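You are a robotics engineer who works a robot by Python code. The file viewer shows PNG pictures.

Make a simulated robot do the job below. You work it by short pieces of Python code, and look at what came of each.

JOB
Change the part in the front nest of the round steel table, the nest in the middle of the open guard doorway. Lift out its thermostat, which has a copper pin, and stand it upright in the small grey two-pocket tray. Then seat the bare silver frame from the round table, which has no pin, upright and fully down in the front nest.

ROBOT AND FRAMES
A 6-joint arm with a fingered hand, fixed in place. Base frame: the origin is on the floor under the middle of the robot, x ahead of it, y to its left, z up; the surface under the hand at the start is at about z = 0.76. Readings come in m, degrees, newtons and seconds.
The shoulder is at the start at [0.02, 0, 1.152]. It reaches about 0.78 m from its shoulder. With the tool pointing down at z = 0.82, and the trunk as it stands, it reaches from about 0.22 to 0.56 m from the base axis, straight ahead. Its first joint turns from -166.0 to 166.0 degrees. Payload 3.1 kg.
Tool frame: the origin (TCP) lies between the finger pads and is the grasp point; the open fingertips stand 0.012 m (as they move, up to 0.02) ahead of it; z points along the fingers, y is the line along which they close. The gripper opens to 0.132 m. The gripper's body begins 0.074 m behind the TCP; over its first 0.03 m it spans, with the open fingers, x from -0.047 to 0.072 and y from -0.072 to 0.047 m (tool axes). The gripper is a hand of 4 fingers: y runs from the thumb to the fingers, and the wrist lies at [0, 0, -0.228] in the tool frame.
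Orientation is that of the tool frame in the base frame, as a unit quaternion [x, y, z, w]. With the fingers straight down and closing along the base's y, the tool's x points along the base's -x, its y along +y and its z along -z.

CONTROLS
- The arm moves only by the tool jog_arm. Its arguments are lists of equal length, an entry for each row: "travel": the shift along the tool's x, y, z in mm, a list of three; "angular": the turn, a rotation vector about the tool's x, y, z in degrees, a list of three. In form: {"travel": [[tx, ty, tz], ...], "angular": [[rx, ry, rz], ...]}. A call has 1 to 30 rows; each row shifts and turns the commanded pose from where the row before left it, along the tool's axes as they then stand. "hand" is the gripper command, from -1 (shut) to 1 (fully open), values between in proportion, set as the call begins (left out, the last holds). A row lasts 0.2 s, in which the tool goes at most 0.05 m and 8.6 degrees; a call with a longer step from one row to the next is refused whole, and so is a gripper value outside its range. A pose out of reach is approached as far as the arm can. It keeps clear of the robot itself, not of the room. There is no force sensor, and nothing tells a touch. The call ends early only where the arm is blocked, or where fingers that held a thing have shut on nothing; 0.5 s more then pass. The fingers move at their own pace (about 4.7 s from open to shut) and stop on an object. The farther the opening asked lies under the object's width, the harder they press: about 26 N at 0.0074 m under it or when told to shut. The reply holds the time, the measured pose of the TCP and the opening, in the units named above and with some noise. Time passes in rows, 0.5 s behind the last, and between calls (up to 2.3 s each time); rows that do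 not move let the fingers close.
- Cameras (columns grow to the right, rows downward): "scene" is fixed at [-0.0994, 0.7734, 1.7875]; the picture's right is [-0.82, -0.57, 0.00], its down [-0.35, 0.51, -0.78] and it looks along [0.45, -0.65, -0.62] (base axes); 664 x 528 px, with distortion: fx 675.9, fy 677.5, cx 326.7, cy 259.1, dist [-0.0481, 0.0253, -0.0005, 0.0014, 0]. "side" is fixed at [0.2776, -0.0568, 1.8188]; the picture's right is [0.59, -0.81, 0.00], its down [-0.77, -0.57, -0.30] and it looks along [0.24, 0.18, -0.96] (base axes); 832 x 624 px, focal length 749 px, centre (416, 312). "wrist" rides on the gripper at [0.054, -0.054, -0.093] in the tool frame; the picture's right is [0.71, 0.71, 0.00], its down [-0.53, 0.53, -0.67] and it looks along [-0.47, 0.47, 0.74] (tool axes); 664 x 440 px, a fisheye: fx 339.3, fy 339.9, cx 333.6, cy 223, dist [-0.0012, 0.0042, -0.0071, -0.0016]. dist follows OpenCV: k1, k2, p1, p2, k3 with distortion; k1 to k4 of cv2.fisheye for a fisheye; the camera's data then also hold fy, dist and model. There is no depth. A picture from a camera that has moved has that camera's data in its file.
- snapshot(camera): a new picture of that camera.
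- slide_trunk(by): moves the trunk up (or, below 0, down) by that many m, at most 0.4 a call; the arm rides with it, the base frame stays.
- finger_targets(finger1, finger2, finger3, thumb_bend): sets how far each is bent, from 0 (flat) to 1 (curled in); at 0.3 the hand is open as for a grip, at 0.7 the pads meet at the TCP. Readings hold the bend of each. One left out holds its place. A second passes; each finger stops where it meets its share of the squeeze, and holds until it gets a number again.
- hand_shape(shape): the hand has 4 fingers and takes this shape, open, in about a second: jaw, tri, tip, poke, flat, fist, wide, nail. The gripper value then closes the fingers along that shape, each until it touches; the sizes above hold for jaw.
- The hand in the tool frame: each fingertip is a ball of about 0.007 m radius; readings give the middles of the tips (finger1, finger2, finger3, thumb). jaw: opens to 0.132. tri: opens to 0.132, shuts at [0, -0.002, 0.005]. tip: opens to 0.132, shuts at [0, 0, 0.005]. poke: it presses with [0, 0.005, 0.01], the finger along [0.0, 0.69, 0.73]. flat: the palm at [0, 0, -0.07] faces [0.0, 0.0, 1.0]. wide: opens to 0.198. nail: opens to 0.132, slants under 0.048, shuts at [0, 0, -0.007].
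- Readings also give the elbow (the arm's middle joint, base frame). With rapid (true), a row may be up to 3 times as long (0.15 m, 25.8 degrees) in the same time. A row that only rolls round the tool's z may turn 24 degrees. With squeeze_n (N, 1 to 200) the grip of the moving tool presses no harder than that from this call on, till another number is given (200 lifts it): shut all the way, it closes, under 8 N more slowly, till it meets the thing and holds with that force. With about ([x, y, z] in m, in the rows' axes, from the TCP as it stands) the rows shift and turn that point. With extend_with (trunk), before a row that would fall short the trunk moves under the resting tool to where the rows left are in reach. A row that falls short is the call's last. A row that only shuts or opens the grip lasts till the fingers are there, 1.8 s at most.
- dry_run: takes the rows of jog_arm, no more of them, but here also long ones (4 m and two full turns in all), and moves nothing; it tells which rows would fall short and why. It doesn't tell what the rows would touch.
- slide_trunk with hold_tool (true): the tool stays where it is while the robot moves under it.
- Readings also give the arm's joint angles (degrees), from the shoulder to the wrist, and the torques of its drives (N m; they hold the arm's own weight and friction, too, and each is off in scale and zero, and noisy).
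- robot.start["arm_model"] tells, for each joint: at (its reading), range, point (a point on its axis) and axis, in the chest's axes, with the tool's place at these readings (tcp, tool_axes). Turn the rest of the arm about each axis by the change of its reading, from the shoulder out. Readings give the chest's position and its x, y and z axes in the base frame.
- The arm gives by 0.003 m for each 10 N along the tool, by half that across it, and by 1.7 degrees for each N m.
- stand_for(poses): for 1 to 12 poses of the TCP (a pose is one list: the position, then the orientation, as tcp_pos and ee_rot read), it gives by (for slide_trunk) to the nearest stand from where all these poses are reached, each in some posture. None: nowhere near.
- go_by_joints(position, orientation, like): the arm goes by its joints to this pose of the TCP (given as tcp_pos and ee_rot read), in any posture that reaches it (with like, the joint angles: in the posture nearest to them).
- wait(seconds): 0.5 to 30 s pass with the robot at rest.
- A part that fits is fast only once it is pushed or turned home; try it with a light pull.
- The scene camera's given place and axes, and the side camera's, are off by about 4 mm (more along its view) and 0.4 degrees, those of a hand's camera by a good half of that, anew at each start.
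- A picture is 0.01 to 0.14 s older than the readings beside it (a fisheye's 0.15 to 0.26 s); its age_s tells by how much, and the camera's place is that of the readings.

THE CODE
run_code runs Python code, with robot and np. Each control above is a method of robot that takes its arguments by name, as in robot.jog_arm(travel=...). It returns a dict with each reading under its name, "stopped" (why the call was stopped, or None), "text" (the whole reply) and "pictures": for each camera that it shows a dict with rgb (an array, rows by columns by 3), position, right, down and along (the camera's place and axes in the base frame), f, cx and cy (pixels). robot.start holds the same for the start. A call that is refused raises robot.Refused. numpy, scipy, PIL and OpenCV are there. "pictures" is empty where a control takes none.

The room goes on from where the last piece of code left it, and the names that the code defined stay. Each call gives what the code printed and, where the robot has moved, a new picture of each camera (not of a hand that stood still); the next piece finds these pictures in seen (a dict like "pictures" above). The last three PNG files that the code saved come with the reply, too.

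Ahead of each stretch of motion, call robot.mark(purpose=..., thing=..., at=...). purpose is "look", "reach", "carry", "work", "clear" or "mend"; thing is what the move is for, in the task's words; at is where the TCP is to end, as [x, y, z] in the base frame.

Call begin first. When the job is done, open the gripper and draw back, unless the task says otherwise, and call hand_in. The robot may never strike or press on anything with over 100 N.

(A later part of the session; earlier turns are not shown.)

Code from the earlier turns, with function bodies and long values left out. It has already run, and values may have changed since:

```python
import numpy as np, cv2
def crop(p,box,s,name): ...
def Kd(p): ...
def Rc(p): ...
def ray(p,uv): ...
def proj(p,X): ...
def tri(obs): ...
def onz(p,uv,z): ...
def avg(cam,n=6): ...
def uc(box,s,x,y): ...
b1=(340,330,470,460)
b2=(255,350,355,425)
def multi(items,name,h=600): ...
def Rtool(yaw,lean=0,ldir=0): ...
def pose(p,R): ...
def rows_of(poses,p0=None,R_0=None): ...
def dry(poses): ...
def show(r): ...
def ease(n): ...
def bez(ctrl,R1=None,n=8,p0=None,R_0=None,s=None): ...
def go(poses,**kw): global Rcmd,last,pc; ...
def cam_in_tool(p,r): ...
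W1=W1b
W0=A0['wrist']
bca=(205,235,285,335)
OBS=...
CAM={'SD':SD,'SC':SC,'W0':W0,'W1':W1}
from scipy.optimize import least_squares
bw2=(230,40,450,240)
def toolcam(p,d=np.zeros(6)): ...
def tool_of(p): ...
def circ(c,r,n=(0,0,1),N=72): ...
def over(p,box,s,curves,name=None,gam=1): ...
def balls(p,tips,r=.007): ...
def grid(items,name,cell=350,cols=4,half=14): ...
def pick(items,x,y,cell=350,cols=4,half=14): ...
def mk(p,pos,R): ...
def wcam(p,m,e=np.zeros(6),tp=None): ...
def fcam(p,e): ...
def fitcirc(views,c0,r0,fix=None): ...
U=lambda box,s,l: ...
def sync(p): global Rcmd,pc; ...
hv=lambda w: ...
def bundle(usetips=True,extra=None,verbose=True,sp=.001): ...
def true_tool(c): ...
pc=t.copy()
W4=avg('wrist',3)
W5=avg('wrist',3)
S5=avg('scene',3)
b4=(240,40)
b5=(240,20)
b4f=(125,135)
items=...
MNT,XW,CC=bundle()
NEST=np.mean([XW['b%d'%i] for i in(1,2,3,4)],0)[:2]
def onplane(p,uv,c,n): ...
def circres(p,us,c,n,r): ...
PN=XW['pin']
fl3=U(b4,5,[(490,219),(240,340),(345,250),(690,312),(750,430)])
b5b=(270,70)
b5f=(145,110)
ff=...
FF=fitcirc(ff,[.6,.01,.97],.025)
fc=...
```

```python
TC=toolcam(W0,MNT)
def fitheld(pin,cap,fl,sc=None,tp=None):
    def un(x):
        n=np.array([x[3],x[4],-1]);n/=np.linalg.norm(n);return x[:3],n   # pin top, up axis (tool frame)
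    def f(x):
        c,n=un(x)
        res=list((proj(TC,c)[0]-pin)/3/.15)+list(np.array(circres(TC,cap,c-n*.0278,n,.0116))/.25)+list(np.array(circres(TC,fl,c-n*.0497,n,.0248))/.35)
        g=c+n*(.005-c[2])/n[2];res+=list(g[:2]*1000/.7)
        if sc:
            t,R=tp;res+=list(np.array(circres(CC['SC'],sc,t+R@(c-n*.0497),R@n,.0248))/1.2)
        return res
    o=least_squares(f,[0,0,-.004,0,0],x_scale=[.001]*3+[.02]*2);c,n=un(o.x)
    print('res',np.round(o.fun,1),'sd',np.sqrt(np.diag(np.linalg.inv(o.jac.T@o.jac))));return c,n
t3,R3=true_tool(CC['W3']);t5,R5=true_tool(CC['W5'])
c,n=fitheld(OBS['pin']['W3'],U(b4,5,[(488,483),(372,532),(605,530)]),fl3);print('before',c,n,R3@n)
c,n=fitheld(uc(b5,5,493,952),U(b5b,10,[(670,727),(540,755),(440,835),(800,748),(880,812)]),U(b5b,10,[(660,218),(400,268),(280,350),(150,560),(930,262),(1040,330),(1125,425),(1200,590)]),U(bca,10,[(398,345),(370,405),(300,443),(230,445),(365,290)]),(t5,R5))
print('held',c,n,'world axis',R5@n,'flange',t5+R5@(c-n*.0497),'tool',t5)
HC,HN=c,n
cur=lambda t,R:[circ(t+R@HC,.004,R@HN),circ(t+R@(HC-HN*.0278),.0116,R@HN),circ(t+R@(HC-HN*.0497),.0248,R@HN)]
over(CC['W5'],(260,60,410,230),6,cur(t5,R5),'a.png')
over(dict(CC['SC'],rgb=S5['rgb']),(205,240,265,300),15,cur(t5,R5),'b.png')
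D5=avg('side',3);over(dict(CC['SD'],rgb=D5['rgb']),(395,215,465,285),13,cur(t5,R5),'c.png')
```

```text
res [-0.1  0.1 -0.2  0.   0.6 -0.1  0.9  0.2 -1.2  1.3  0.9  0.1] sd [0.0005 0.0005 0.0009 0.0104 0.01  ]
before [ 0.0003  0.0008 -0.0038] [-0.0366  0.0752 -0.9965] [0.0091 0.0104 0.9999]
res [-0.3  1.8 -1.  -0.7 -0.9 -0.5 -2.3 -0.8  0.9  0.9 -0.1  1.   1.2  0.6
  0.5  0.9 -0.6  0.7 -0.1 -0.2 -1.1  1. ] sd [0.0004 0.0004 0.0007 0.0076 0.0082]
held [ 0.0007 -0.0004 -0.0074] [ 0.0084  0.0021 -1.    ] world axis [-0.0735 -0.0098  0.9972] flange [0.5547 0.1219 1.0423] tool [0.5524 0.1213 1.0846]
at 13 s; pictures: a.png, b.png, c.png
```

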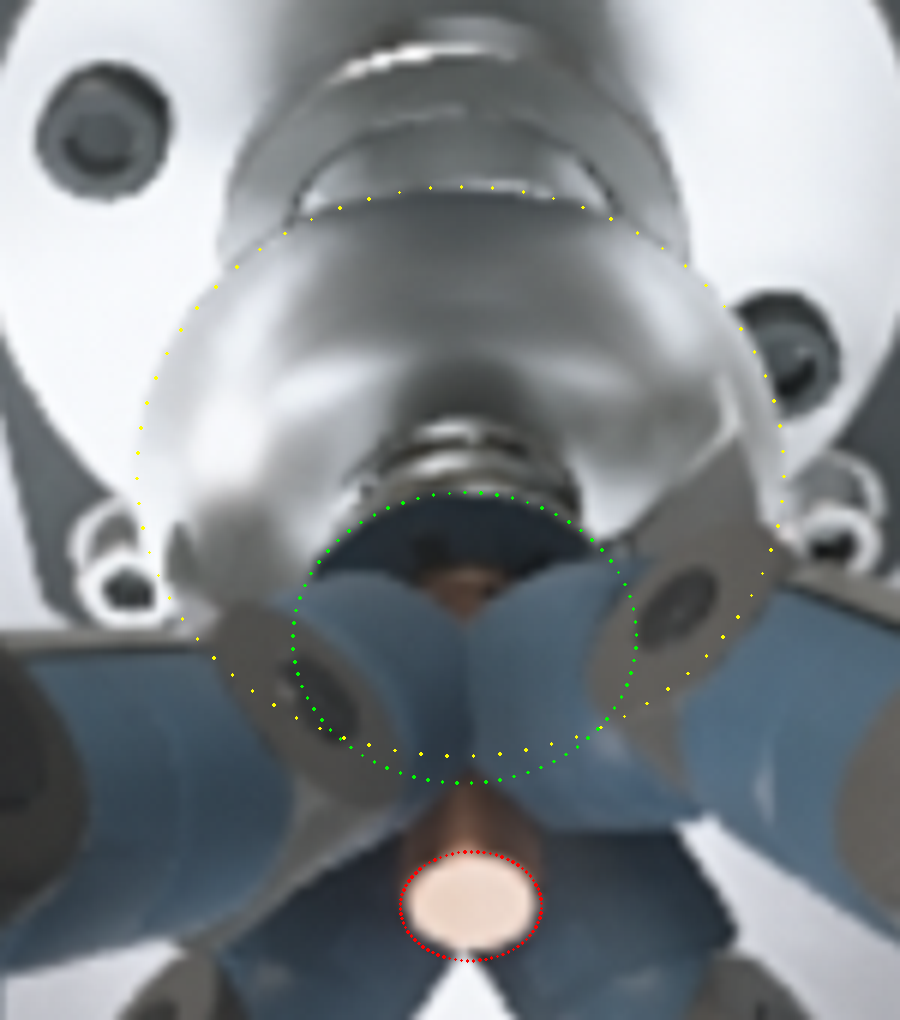

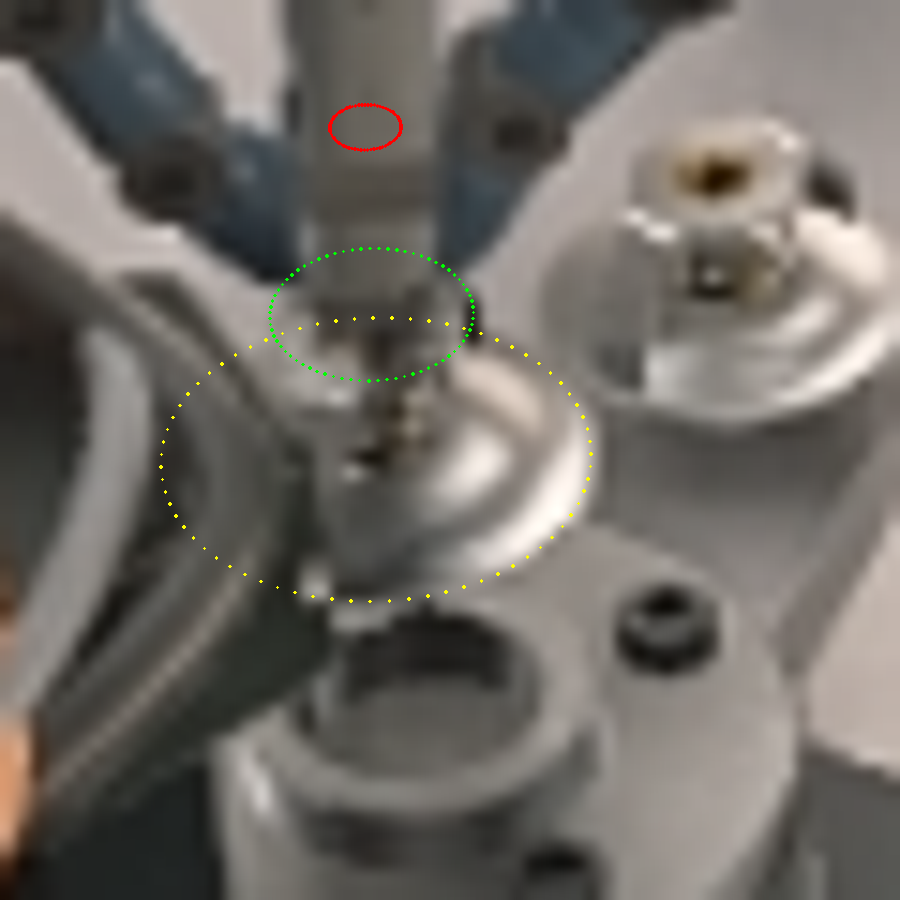

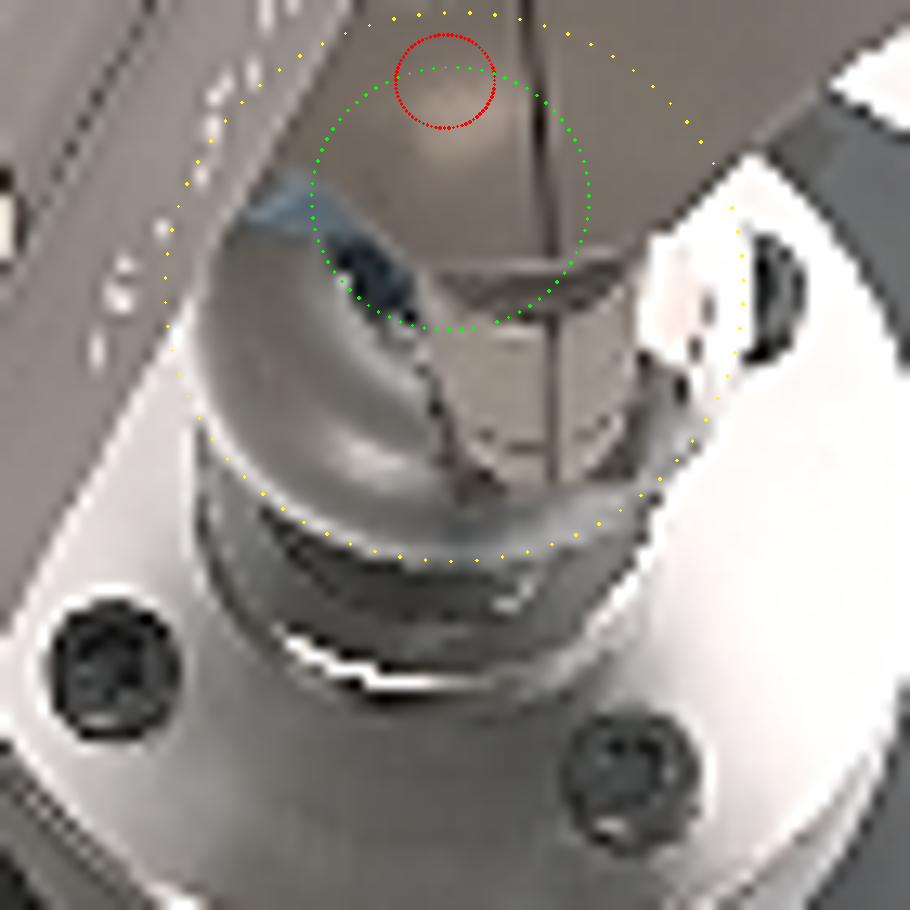

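```python
pc=t5.copy()
robot.mark(purpose='carry',thing='thermostat to the two-pocket tray',at=[.398,.0745,.826])
path=bez([[.42,.085,1.10],[.398,.0745,1.07],[.398,.0745,.97]],Rtool(-45),13)
print(dry(path+[([.398,.0745,.82],Rtool(-45))]))
r6=go(path)
W6=avg('wrist',3);print(tool_of(W6)[0])
crop(W6,(270,10,410,130),9,'a.png')
```

```text
every row is in reach
fingertips at the last pose, as now bent (base frame): [[0.393, 0.081, 0.815], [0.403, 0.08, 0.815], [0.403, 0.07, 0.815], [0.393, 0.07, 0.815]]
stopped None | tcp [0.3975, 0.0771, 0.9686] cmd [0.398  0.0745 0.97  ] | rot err [ 0.11 -0.04 -0.03] | open 0.0034
 tips [[0.0087, -0.0003, 0.005], [0.0002, 0.0068, 0.0049], [-0.0071, 0.0, 0.0052], [0.0004, -0.0082, 0.0049]] 
 q [-11.1, 46.4, 0.0, 104.4, 0.3, 29.0, -34.2] tq [-0.45, -15.62, -0.59, -1.53, -0.01, -0.08, 0.03] chest [0.001, 0.0009, 1.2531]
[0.3977 0.075  0.9698]
at 16 s; pictures: scene, wrist, side, a.png
```

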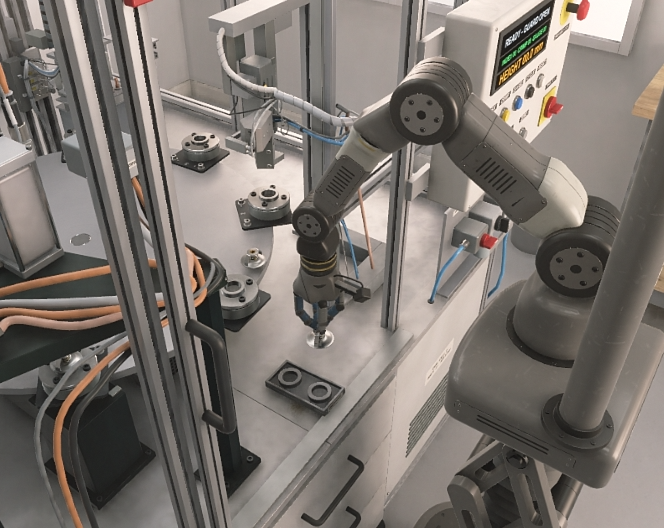

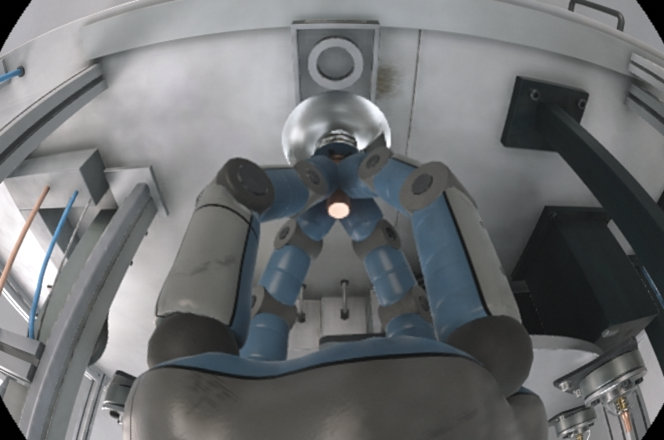

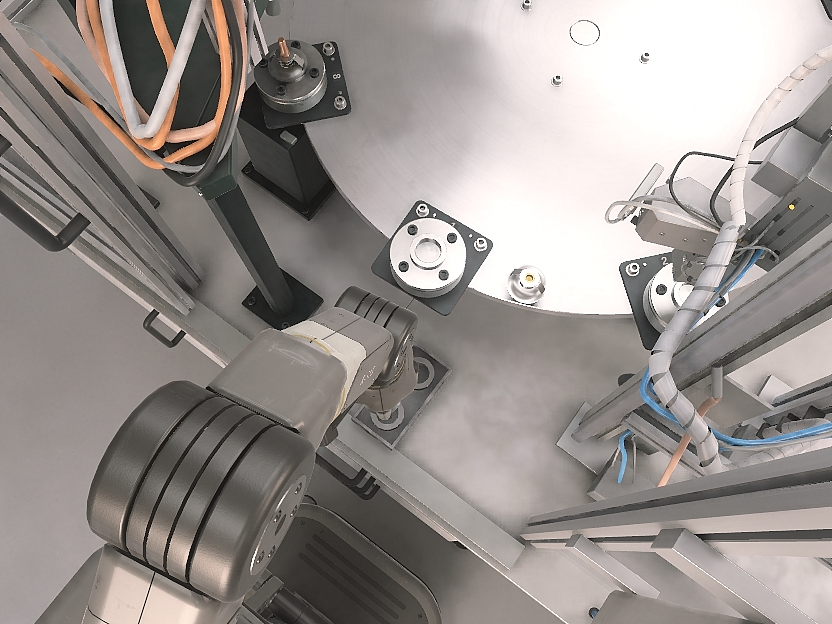

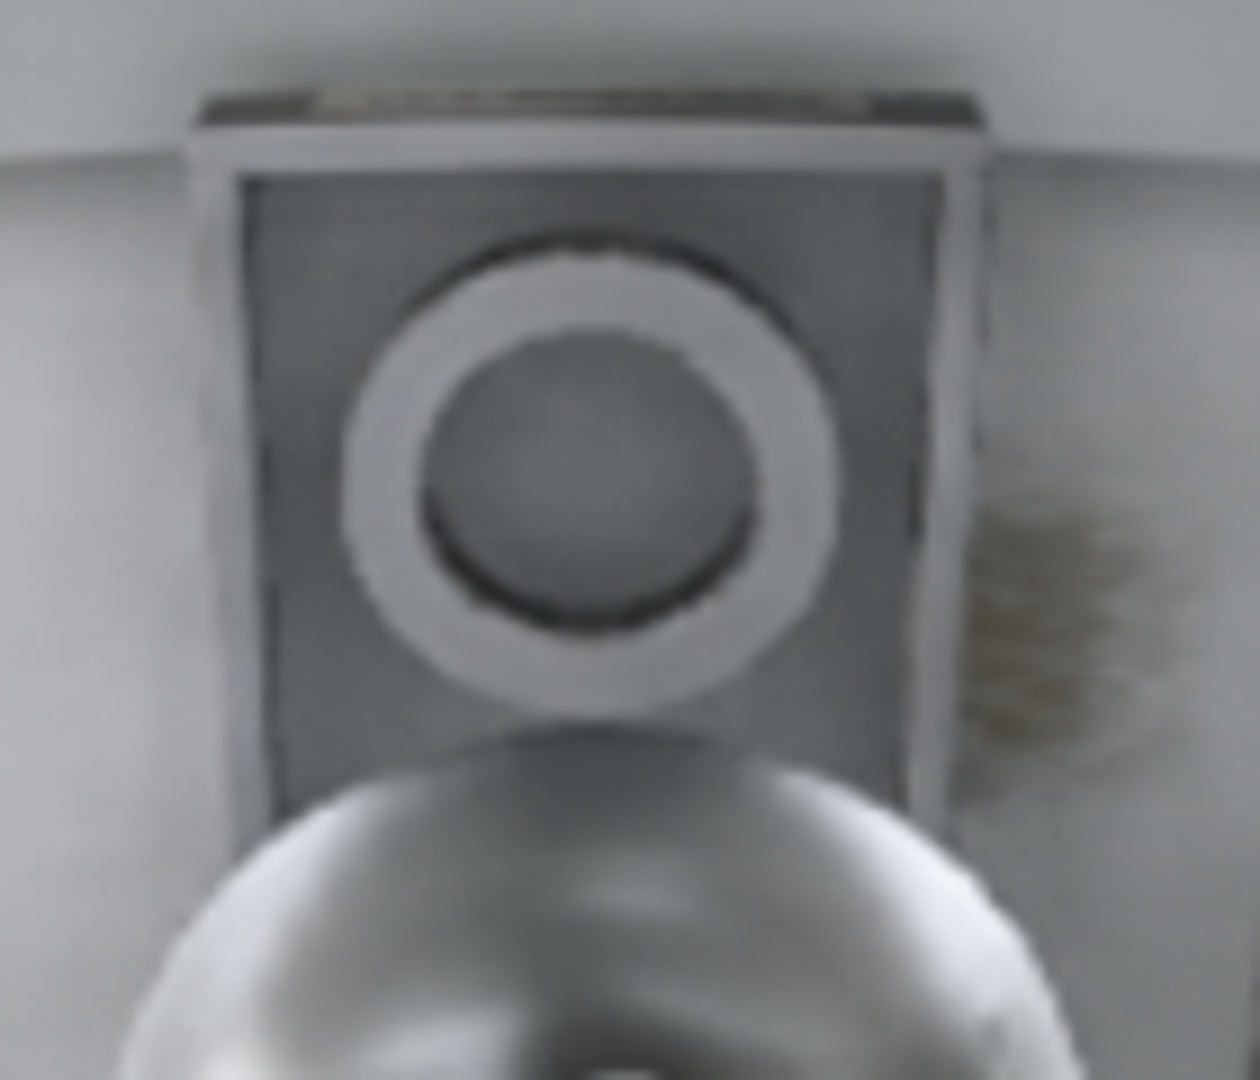

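```python
CAM['W6']=W6;b6=(270,10);S6=avg('scene',4);D6=avg('side',4)
OBS['near']['W6']=uc(b6,9,589,482)
# inner top corners of the tray's rim
OBS['c_nl']={'SD':uc(b1,8,124,701),'SC':uc(b2,10,684,589),'W6':uc(b6,9,944,176)}
OBS['c_nr']={'SD':uc(b1,8,414,918),'SC':uc(b2,10,864,379),'W6':uc(b6,9,238,177)}
OBS['c_fl']={'SD':uc(b1,8,587,111),'SC':uc(b2,10,132,307),'W1':uc((265,0),10,1498-910,567)}
OBS['c_fr']={'SD':uc(b1,8,873,319),'SC':uc(b2,10,320,117),'W1':uc((265,0),10,1058-910,581),'W0':uc((225,0),13,46,348)}
def ex(X,C,m):
    c=np.mean([X[k] for k in('c_nl','c_nr','c_fl','c_fr')],0)
    return [(X['c_nl']-X['c_nr']-X['c_fl']+X['c_fr'])/.0005]
MNT,XW,CC=bundle(extra=ex)
for k in('c_nl','c_nr','c_fl','c_fr'):print(k,XW[k])
t6,R6=true_tool(CC['W6']);print('tool',t6)
NT=np.cross(XW['c_fr']-XW['c_nl'],XW['c_fl']-XW['c_nr']);NT/=np.linalg.norm(NT);print('tray normal',NT)
print(circres(CC['W6'],U(b6,9,[(419,490),(760,490),(590,329),(590,636)]),XW['near'],NT,0),circres(CC['W6'],U(b6,9,[(340,490),(840,490),(590,252),(590,716)]),XW['near'],NT,0))
over(dict(CC['SC'],rgb=S6['rgb']),(295,305,345,360),18,cur(t6,R6),'a.png')
crop(S6,(295,305,345,360),18,'b.png')
multi([(D6,(385,210,475,300)),(S6,(210,265,265,320))],'c.png',720)
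```

```text
cost 34.59387668561829 dof 184 mount [-2.196   0.7638 -2.8121] [ 0.0759 -0.1324  0.0483] sd [0.5559 0.5951 1.139 ] tips [ 0.8608 -0.0088  0.018  -0.2604  0.5295  0.5316]
  SD [ 2.8 -1.6 -5.2] [-0.1  -0.18  0.02]
  SC [-0.6  1.6  4.5] [ 0.11  0.17 -0.06]
  W0 [ 0.5 -0.5  0.5] [-0.09 -0.07 -0.05]
  W1 [ 1.4  1.2 -0.1] [-0.04  0.02  0.03]
  W2 [ 0.3 -0.4  1.7] [-0.01 -0.05  0.02]
  W3 [-0.4 -0.5 -0.3] [ 0.03 -0.03  0.03]
  W4 [-0.   0.1 -0.5] [0.02 0.04 0.03]
  W5 [-1.8  0.3 -1. ] [ 0.08 -0.   -0.05]
  W6 [-0.2 -0.   0. ] [-0.    0.01 -0.  ]
  pin [0.5521 0.122  1.0571] [1.1 0.5 1.4]
  cap [0.5521 0.122  1.03  ] [1.1 0.5 1.6]
  ftop [0.6001 0.01   0.9923] [1.3 0.7 1.7]
  far [0.4705 0.0749 0.7789] [1.3 0.8 2.7]
  near [0.3985 0.0748 0.783 ] [1.2 0.8 2.7]
 nest [0.552  0.122  1.0041]
c_nl [0.368  0.1065 0.7835]
c_nr [0.3682 0.0436 0.7824]
c_fl [0.5014 0.1059 0.7751]
c_fr [0.5016 0.0429 0.7739]
tool [0.3975 0.075  0.9698]
tray normal [ 0.0634 -0.018   0.9978]
[np.float64(15.685734674838066), np.float64(15.878345134304917), np.float64(15.328864926513994), np.float64(15.701858073721132)] [np.float64(23.02179822965536), np.float64(23.279418332383663), np.float64(22.81426238812494), np.float64(24.168701113908888)]
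at 16 s; pictures: a.png, b.png, c.png
```

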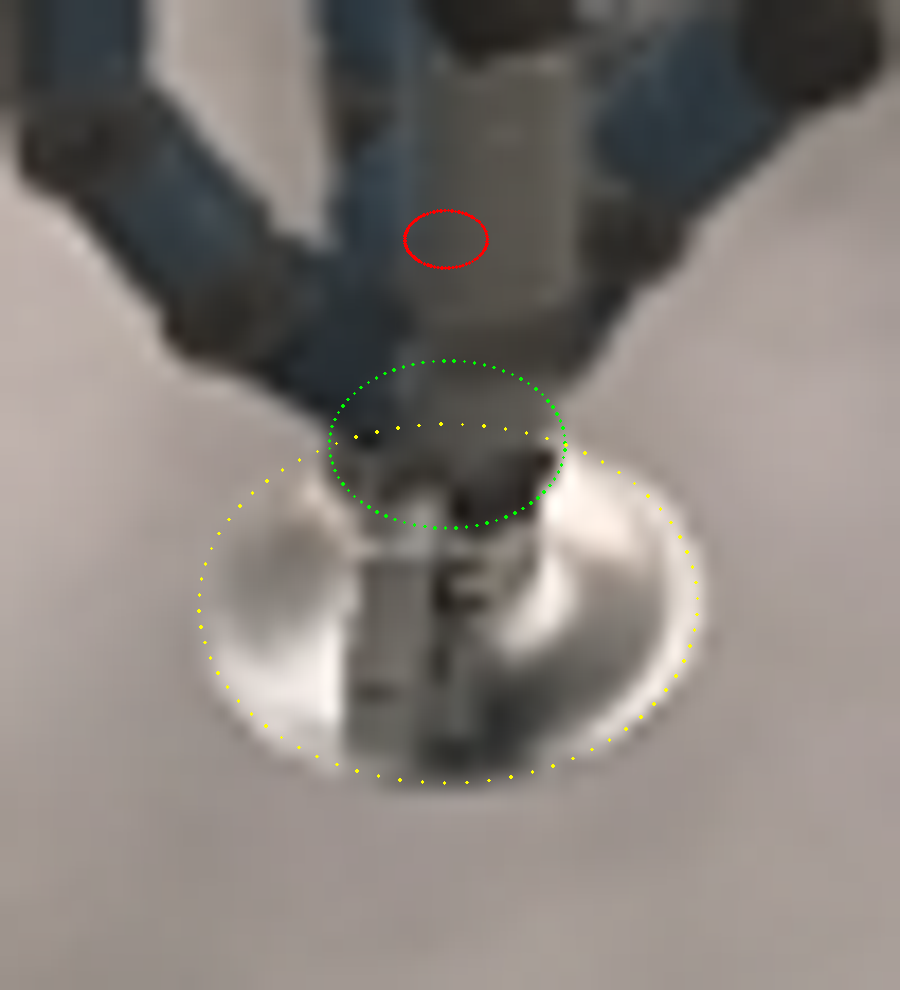

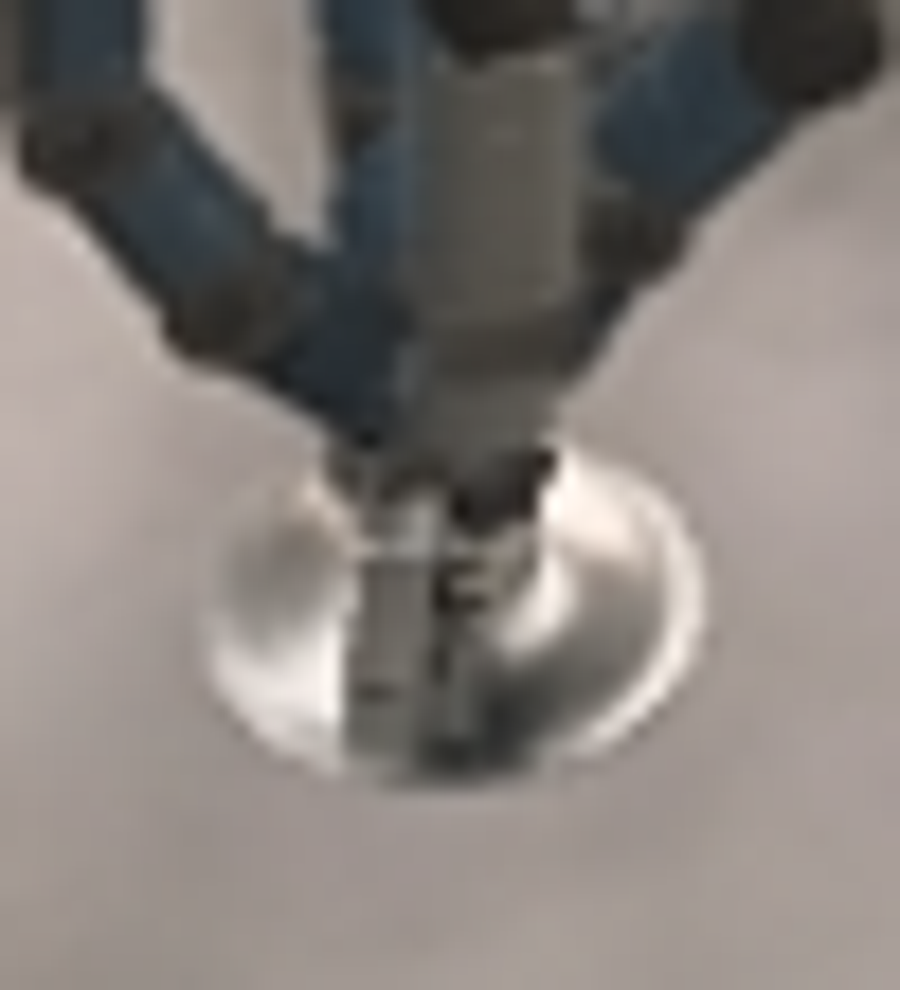

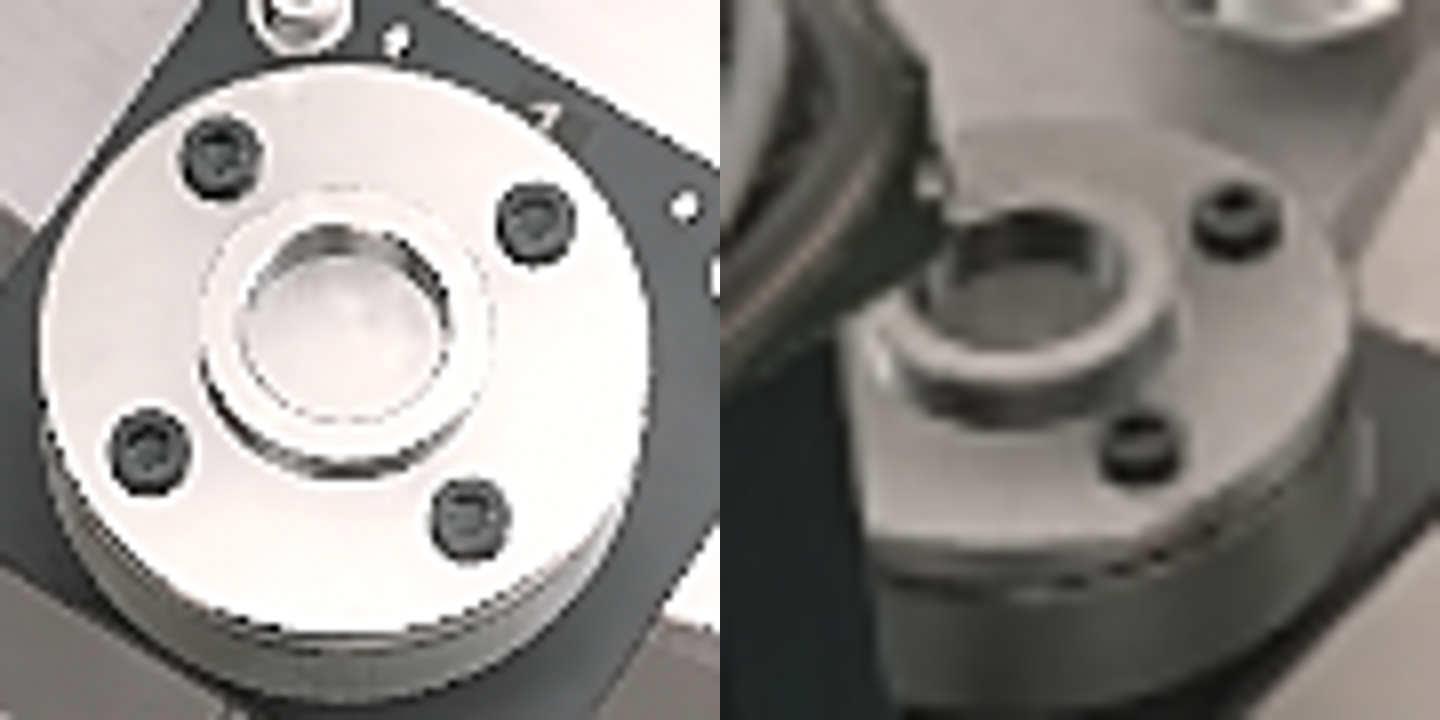

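```python
pc=t6.copy()
RP=Rtool(-45,-3.4,0);NT=-RP[:,2];FLT=np.array([.0003,-.0005,.043])
tgt=XW['near']+NT*.024-RP@FLT
r7=go(bez([tgt],RP,8))
W7=avg('wrist',3);S7=avg('scene',4);D7=avg('side',3);t7,R7=tool_of(W7);print(t7)
q=wcam(W7,MNT);b7=(240,0,430,170)
pk=lambda:[circ(XW['near'],.0156,NT),circ(XW['near'],.0232,NT),np.array([XW[k] for k in('c_nl','c_nr','c_fl','c_fr')])]
over(q,b7,7,pk(),'a.png')
over(dict(CC['SC'],rgb=S7['rgb']),(290,350,355,420),14,pk()+cur(t7,R7)[2:],'b.png')
over(dict(CC['SD'],rgb=D7['rgb']),(345,370,425,455),11,pk()+cur(t7,R7)[2:],'c.png')
```

```text
stopped None | tcp [0.4032, 0.0758, 0.8496] cmd [0.4031 0.0749 0.8498] | rot err [ 0.17  0.   -0.08] | open 0.0034
 tips [[0.0087, -0.0003, 0.005], [0.0002, 0.0068, 0.0049], [-0.0071, 0.0, 0.0052], [-0.0001, -0.0077, 0.0043]] 
 q [-10.6, 69.8, 0.0, 88.0, 1.9, 25.4, -36.2] tq [-0.55, -16.42, -0.39, -1.49, -0.08, 0.0, 0.1] chest [0.0011, 0.0008, 1.2531]
[0.4048 0.0756 0.8492]
at 18 s; pictures: scene, wrist, side, a.png, b.png, c.png
```

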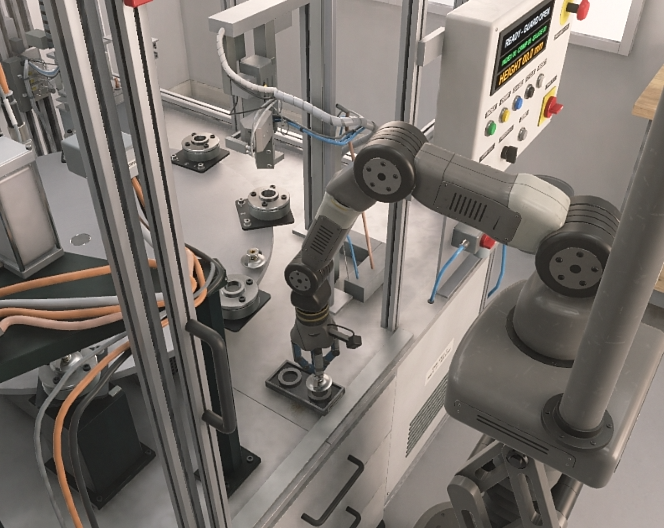

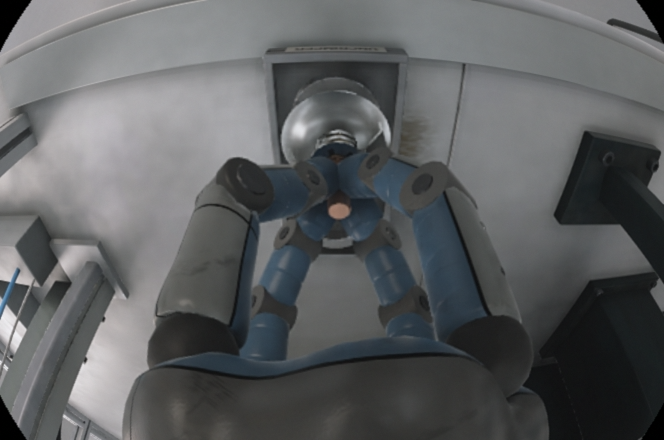

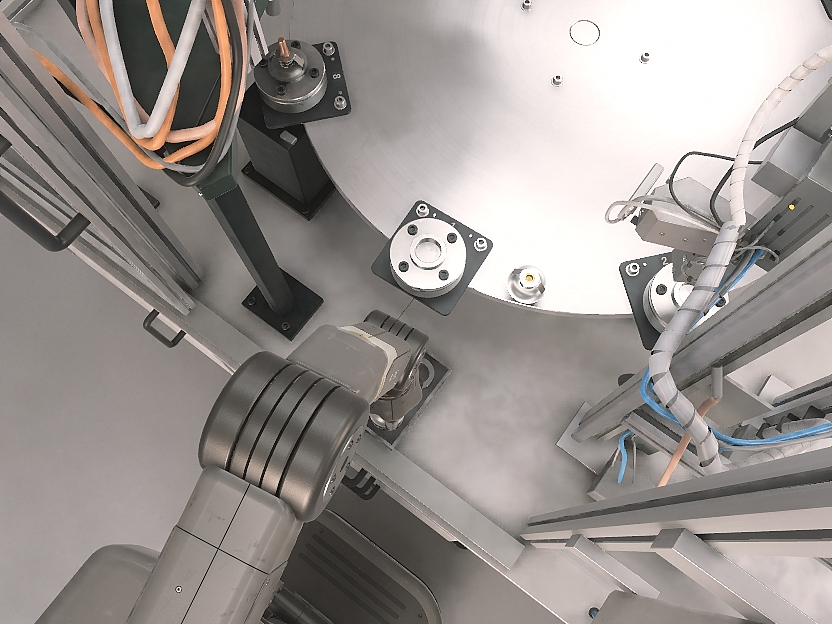

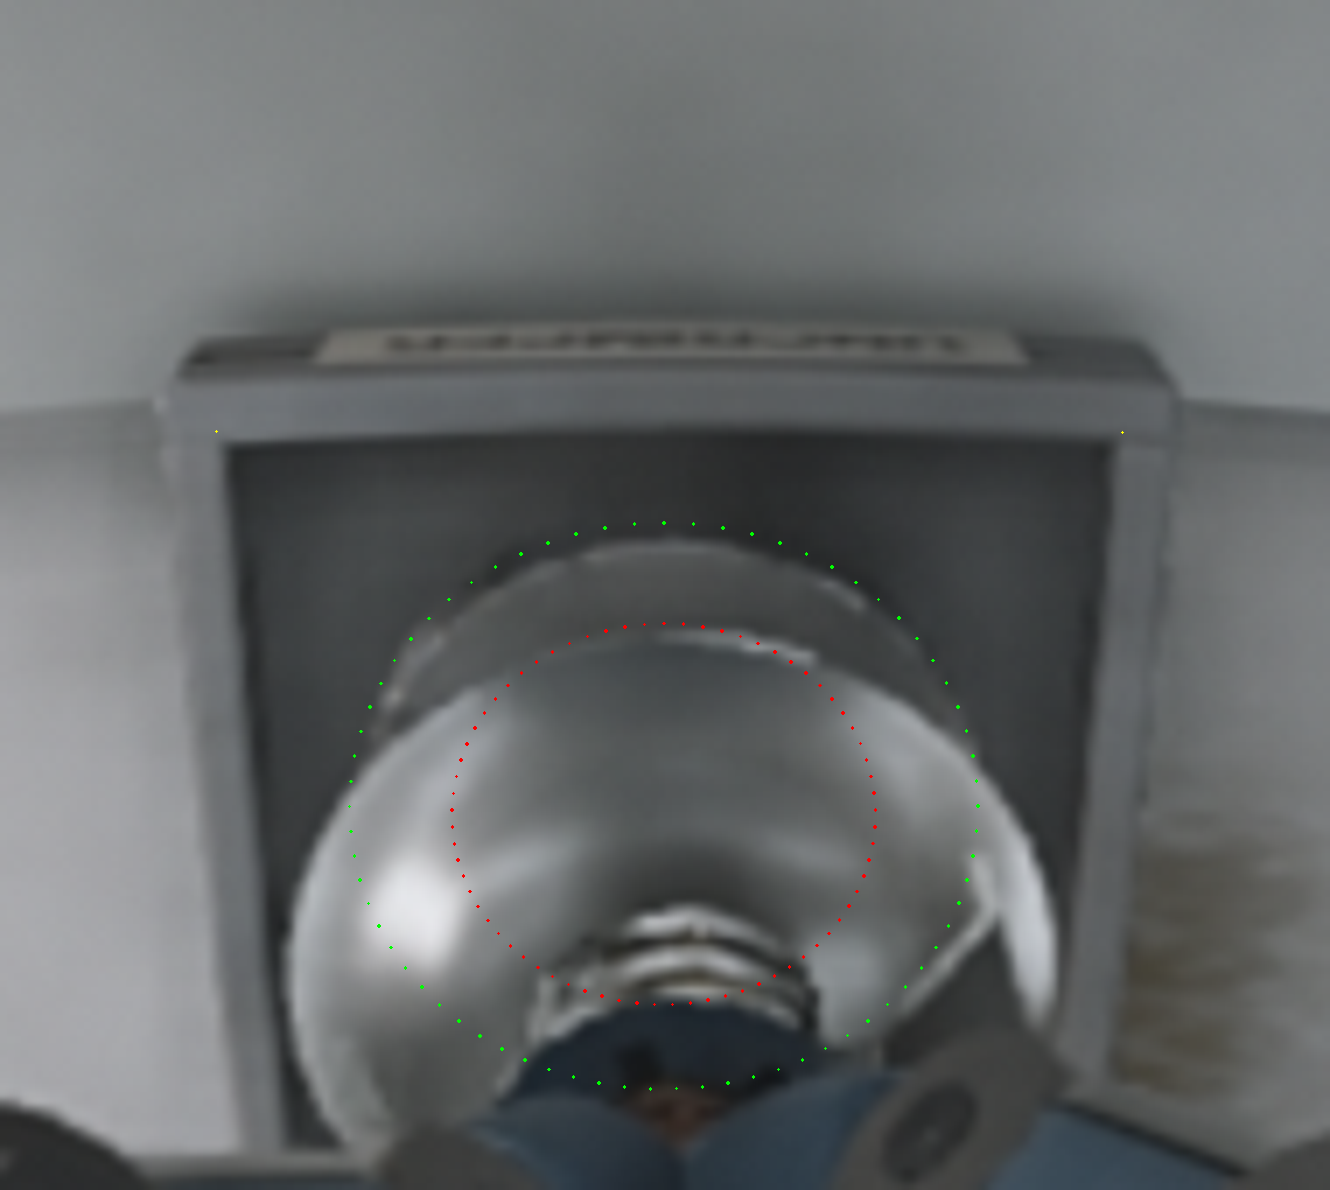

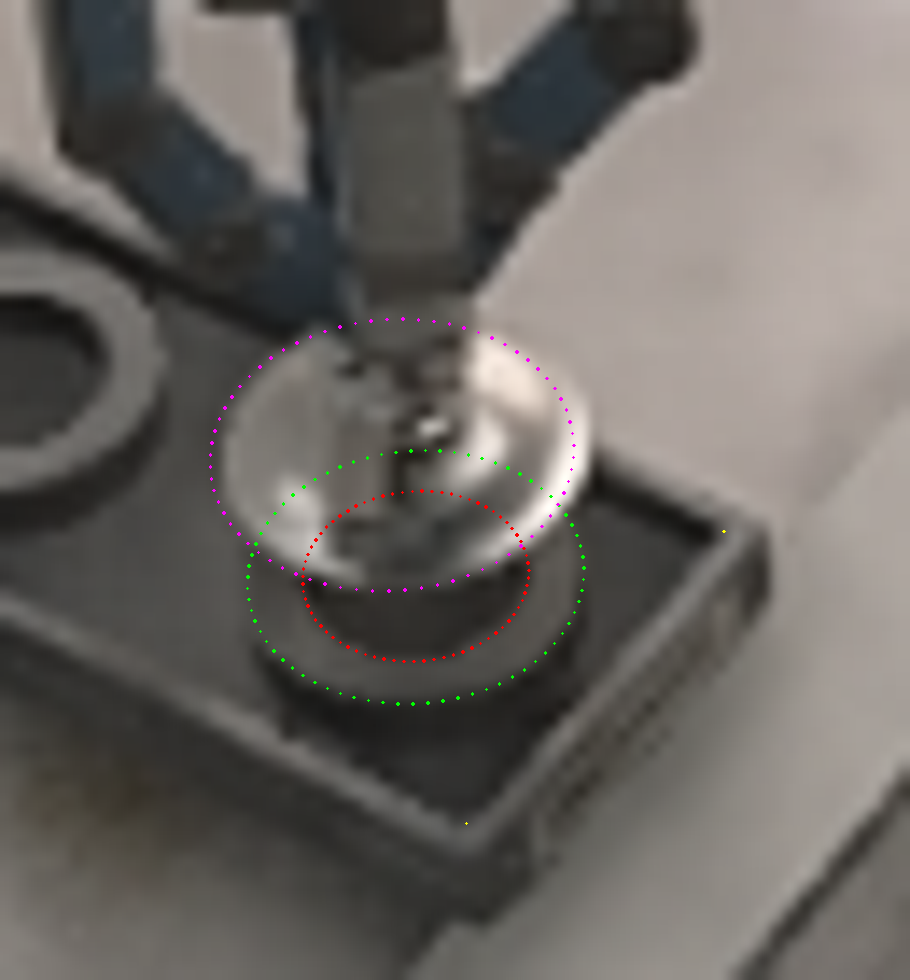

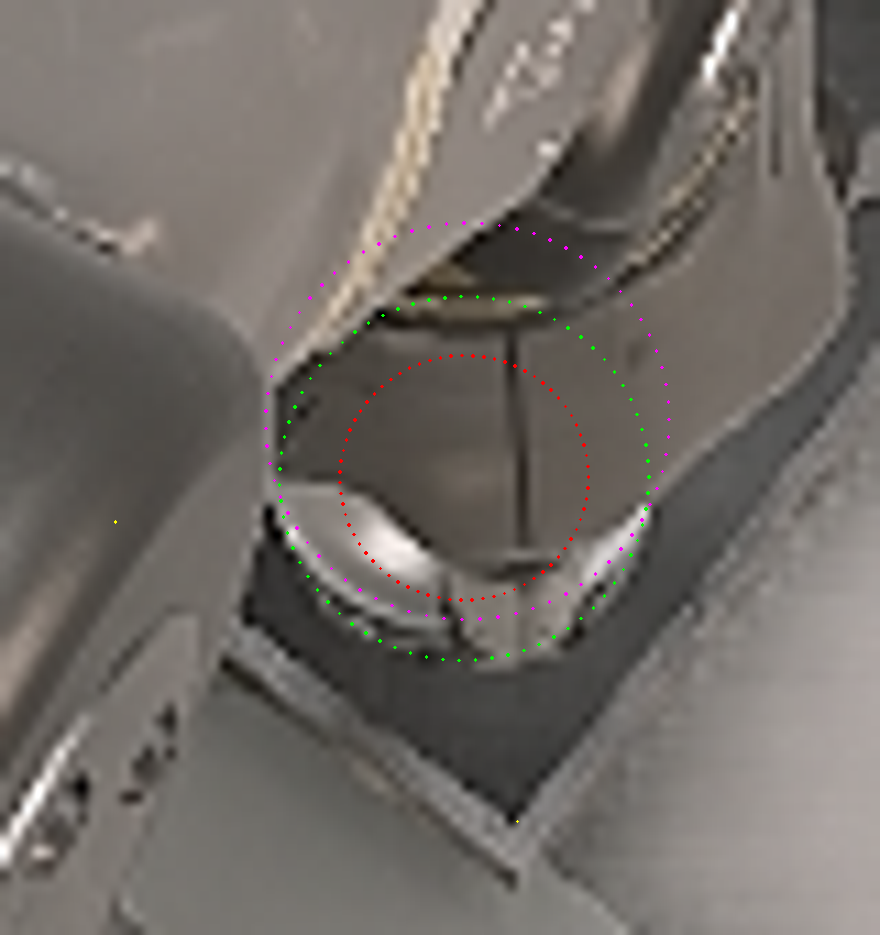

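```python
CAM['W7']=W7
OBS['c_nl']['W7']=uc(b7,7,1116,440);OBS['c_nr']['W7']=uc(b7,7,224,445)
ring7=U(b7,7,[(670,538),(550,562),(440,630),(385,705),(830,580),(865,603)])
ring6=U(b6,9,[(340,490),(840,490),(590,252),(400,330),(780,330),(400,660),(770,660)])
def ex(X,C,m):
    a=np.array(circres(C['W7'],ring7,X['near'],NT,0)+circres(C['W6'],ring6,X['near'],NT,0))
    return [(X['c_nl']-X['c_nr']-X['c_fl']+X['c_fr'])/.0005,(a-a.mean())/.4,[(X['c_nl'][2]-X['c_nr'][2])/.0003]]
MNT,XW,CC=bundle(extra=ex);TC=toolcam(W0,MNT)
t7,R7=true_tool(CC['W7']);print('tool',t7)
flw=U(b7,7,[(670,630),(470,690),(355,790),(287,970),(325,1120),(860,675),(985,780),(1058,950)])
fls=U((290,350),14,[(591,440),(555,365),(480,325),(560,515),(480,570),(380,588),(290,560)])
def f(x): return list(np.array(circres(CC['W7'],flw,x[:3],NT,x[3]))/.3)+list(np.array(circres(CC['SC'],fls,x[:3],NT,x[3]))/.8)+[(x[3]-.0248)/.0002]
o=least_squares(f,[*(t7+R7@FLT),.0248],x_scale=.001);print(o.x,o.fun.round(1))
d=o.x[:3]-XW['near'];print('height',d@NT,'lateral',(d-NT*(d@NT))*1000,'in tool',R7.T@(o.x[:3]-t7))
```

```text
cost 46.21717941188186 dof 202 mount [-2.2049  0.7624 -2.7357] [ 0.0666 -0.1407  0.0447] sd [0.5546 0.593  1.1342] tips [ 0.847   0.01   -0.0062 -0.2404  0.5231  0.5508]
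  SD [ 2.5 -1.4 -5.6] [-0.11 -0.22  0.03]
  SC [-1.2  1.9  4.6] [ 0.13  0.12 -0.07]
  W0 [ 0.6 -0.5  0.4] [-0.09 -0.08 -0.05]
  W1 [ 1.5  1.2 -0.2] [-0.04  0.02  0.03]
  W2 [ 0.4 -0.4  1.7] [-0.01 -0.06  0.02]
  W3 [-0.3 -0.5 -0.2] [ 0.03 -0.03  0.03]
  W4 [ 0.1  0.1 -0.4] [0.02 0.04 0.04]
  W5 [-1.7  0.3 -1. ] [ 0.08 -0.01 -0.04]
  W6 [-0.   0.  -0.6] [-0.    0.01  0.02]
  W7 [-0.8 -0.2  0.6] [ 0.01  0.02 -0.04]
  pin [0.5522 0.1221 1.0571] [1.1 0.5 1.4]
  cap [0.5523 0.122  1.03  ] [1.1 0.5 1.5]
  ftop [0.6003 0.0101 0.9923] [1.3 0.7 1.6]
  far [0.4709 0.0749 0.7786] [1.2 0.7 2.5]
  near [0.3994 0.0749 0.7831] [1.1 0.6 2.4]
 nest [0.5522 0.1221 1.0041]
tool [0.4039 0.0754 0.8498]
[0.4005 0.0751 0.8084 0.025 ] [ 0.9 -0.8 -0.7  0.6  0.9  0.3 -0.6  0.6  0.7  0.1 -0.6  0.2  0.1  0.7
 -0.   1.1]
height 0.025335187397164498 lateral [-0.4229  0.2081  0.0251] in tool [ 0.0004 -0.001   0.0415]
at 18 s; pictures: none, as the robot has not moved
```

```python
pc=t7.copy()
r8=go(bez([pc+[.0004,-.0002,0]-NT*.008,pc+[.0004,-.0002,0]-NT*.0255],None,7))
W8=avg('wrist',3);S8=avg('scene',4);t8,R8=tool_of(W8);print(t8)
q=wcam(W8,MNT)
over(q,(240,20,430,230),5,pk()[2:]+cur(t8,R8),'a.png')
over(dict(CC['SC'],rgb=S8['rgb']),(290,350,355,420),14,[pk()[2],circ(XW['near'],.025,NT)],'b.png')
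```

```text
stopped None | tcp [0.4023, 0.0728, 0.8276] cmd [0.4028 0.0752 0.8244] | rot err [ 0.12 -0.1  -0.08] | open 0.0038
 tips [[0.0087, -0.0003, 0.005], [0.0002, 0.0068, 0.0049], [-0.0071, 0.0, 0.0052], [-0.0001, -0.0077, 0.0043]] 
 q [-10.4, 74.0, 0.0, 85.0, 2.1, 24.2, -36.5] tq [-0.05, -13.18, -0.55, -0.7, 0.01, -0.33, 0.02] chest [-0.0001, 0.0002, 1.2519]
[0.4023 0.0736 0.826 ]
at 20 s; pictures: scene, wrist, side, a.png, b.png
```

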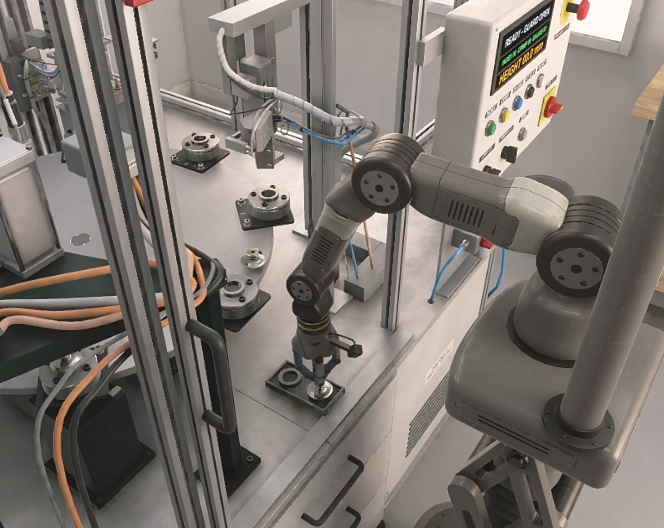

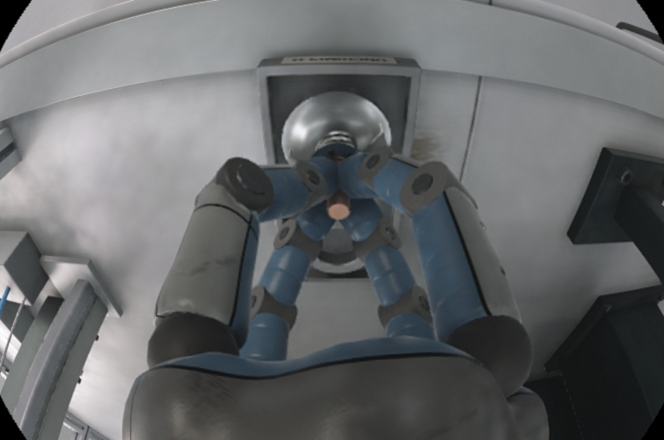

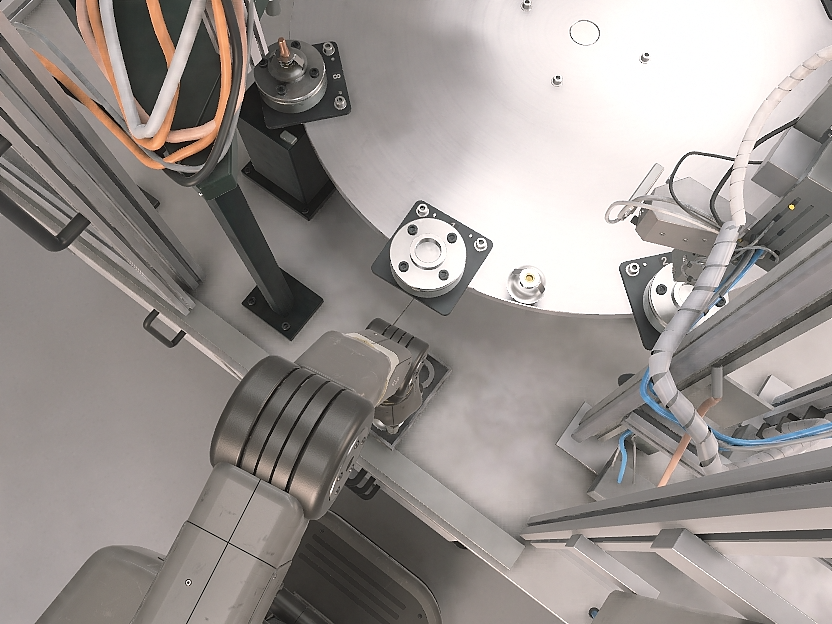

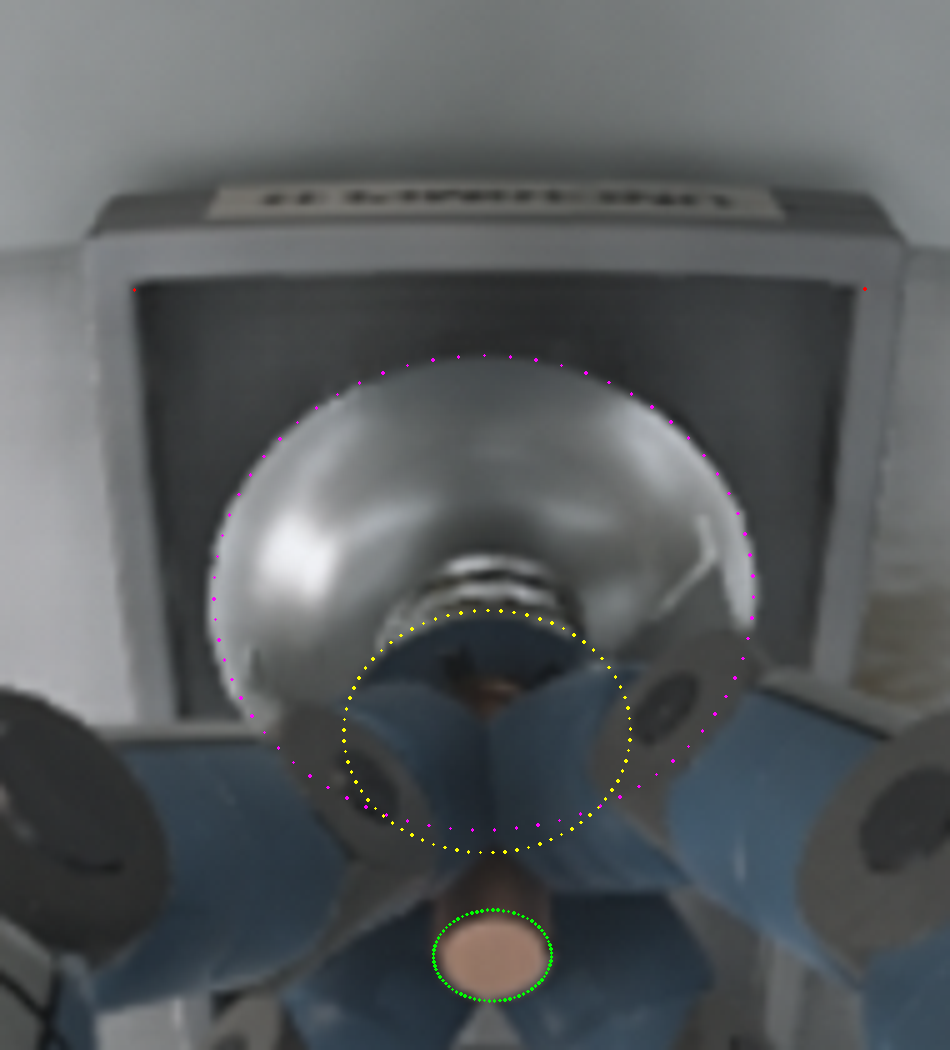

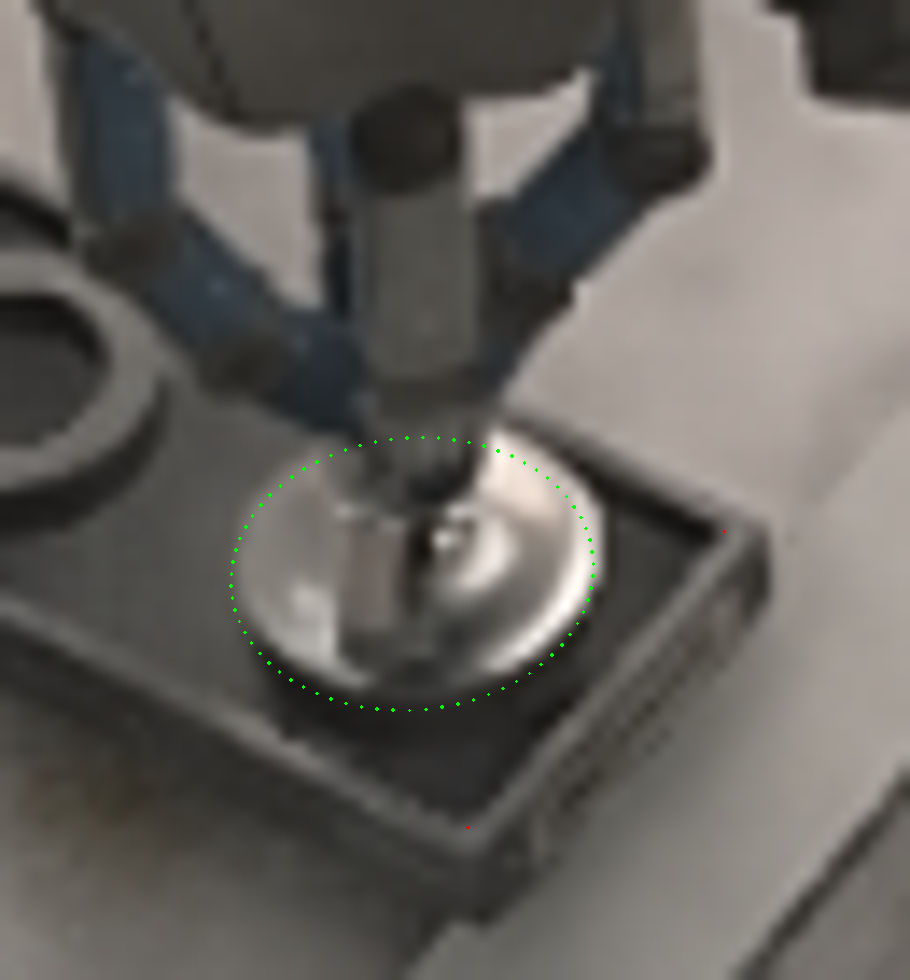

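```python
multi([(D6,(590,150,730,290)),(S6,(225,85,315,175))],'a.png',720)
multi([(W5,(0,295,100,440)),(W1,(40,290,150,440))],'b.png',800)
multi([(W6,(585,365,655,435)),(W4,(600,215,664,295))],'c.png',750)
```

```text
at 20 s; pictures: a.png, b.png, c.png
```

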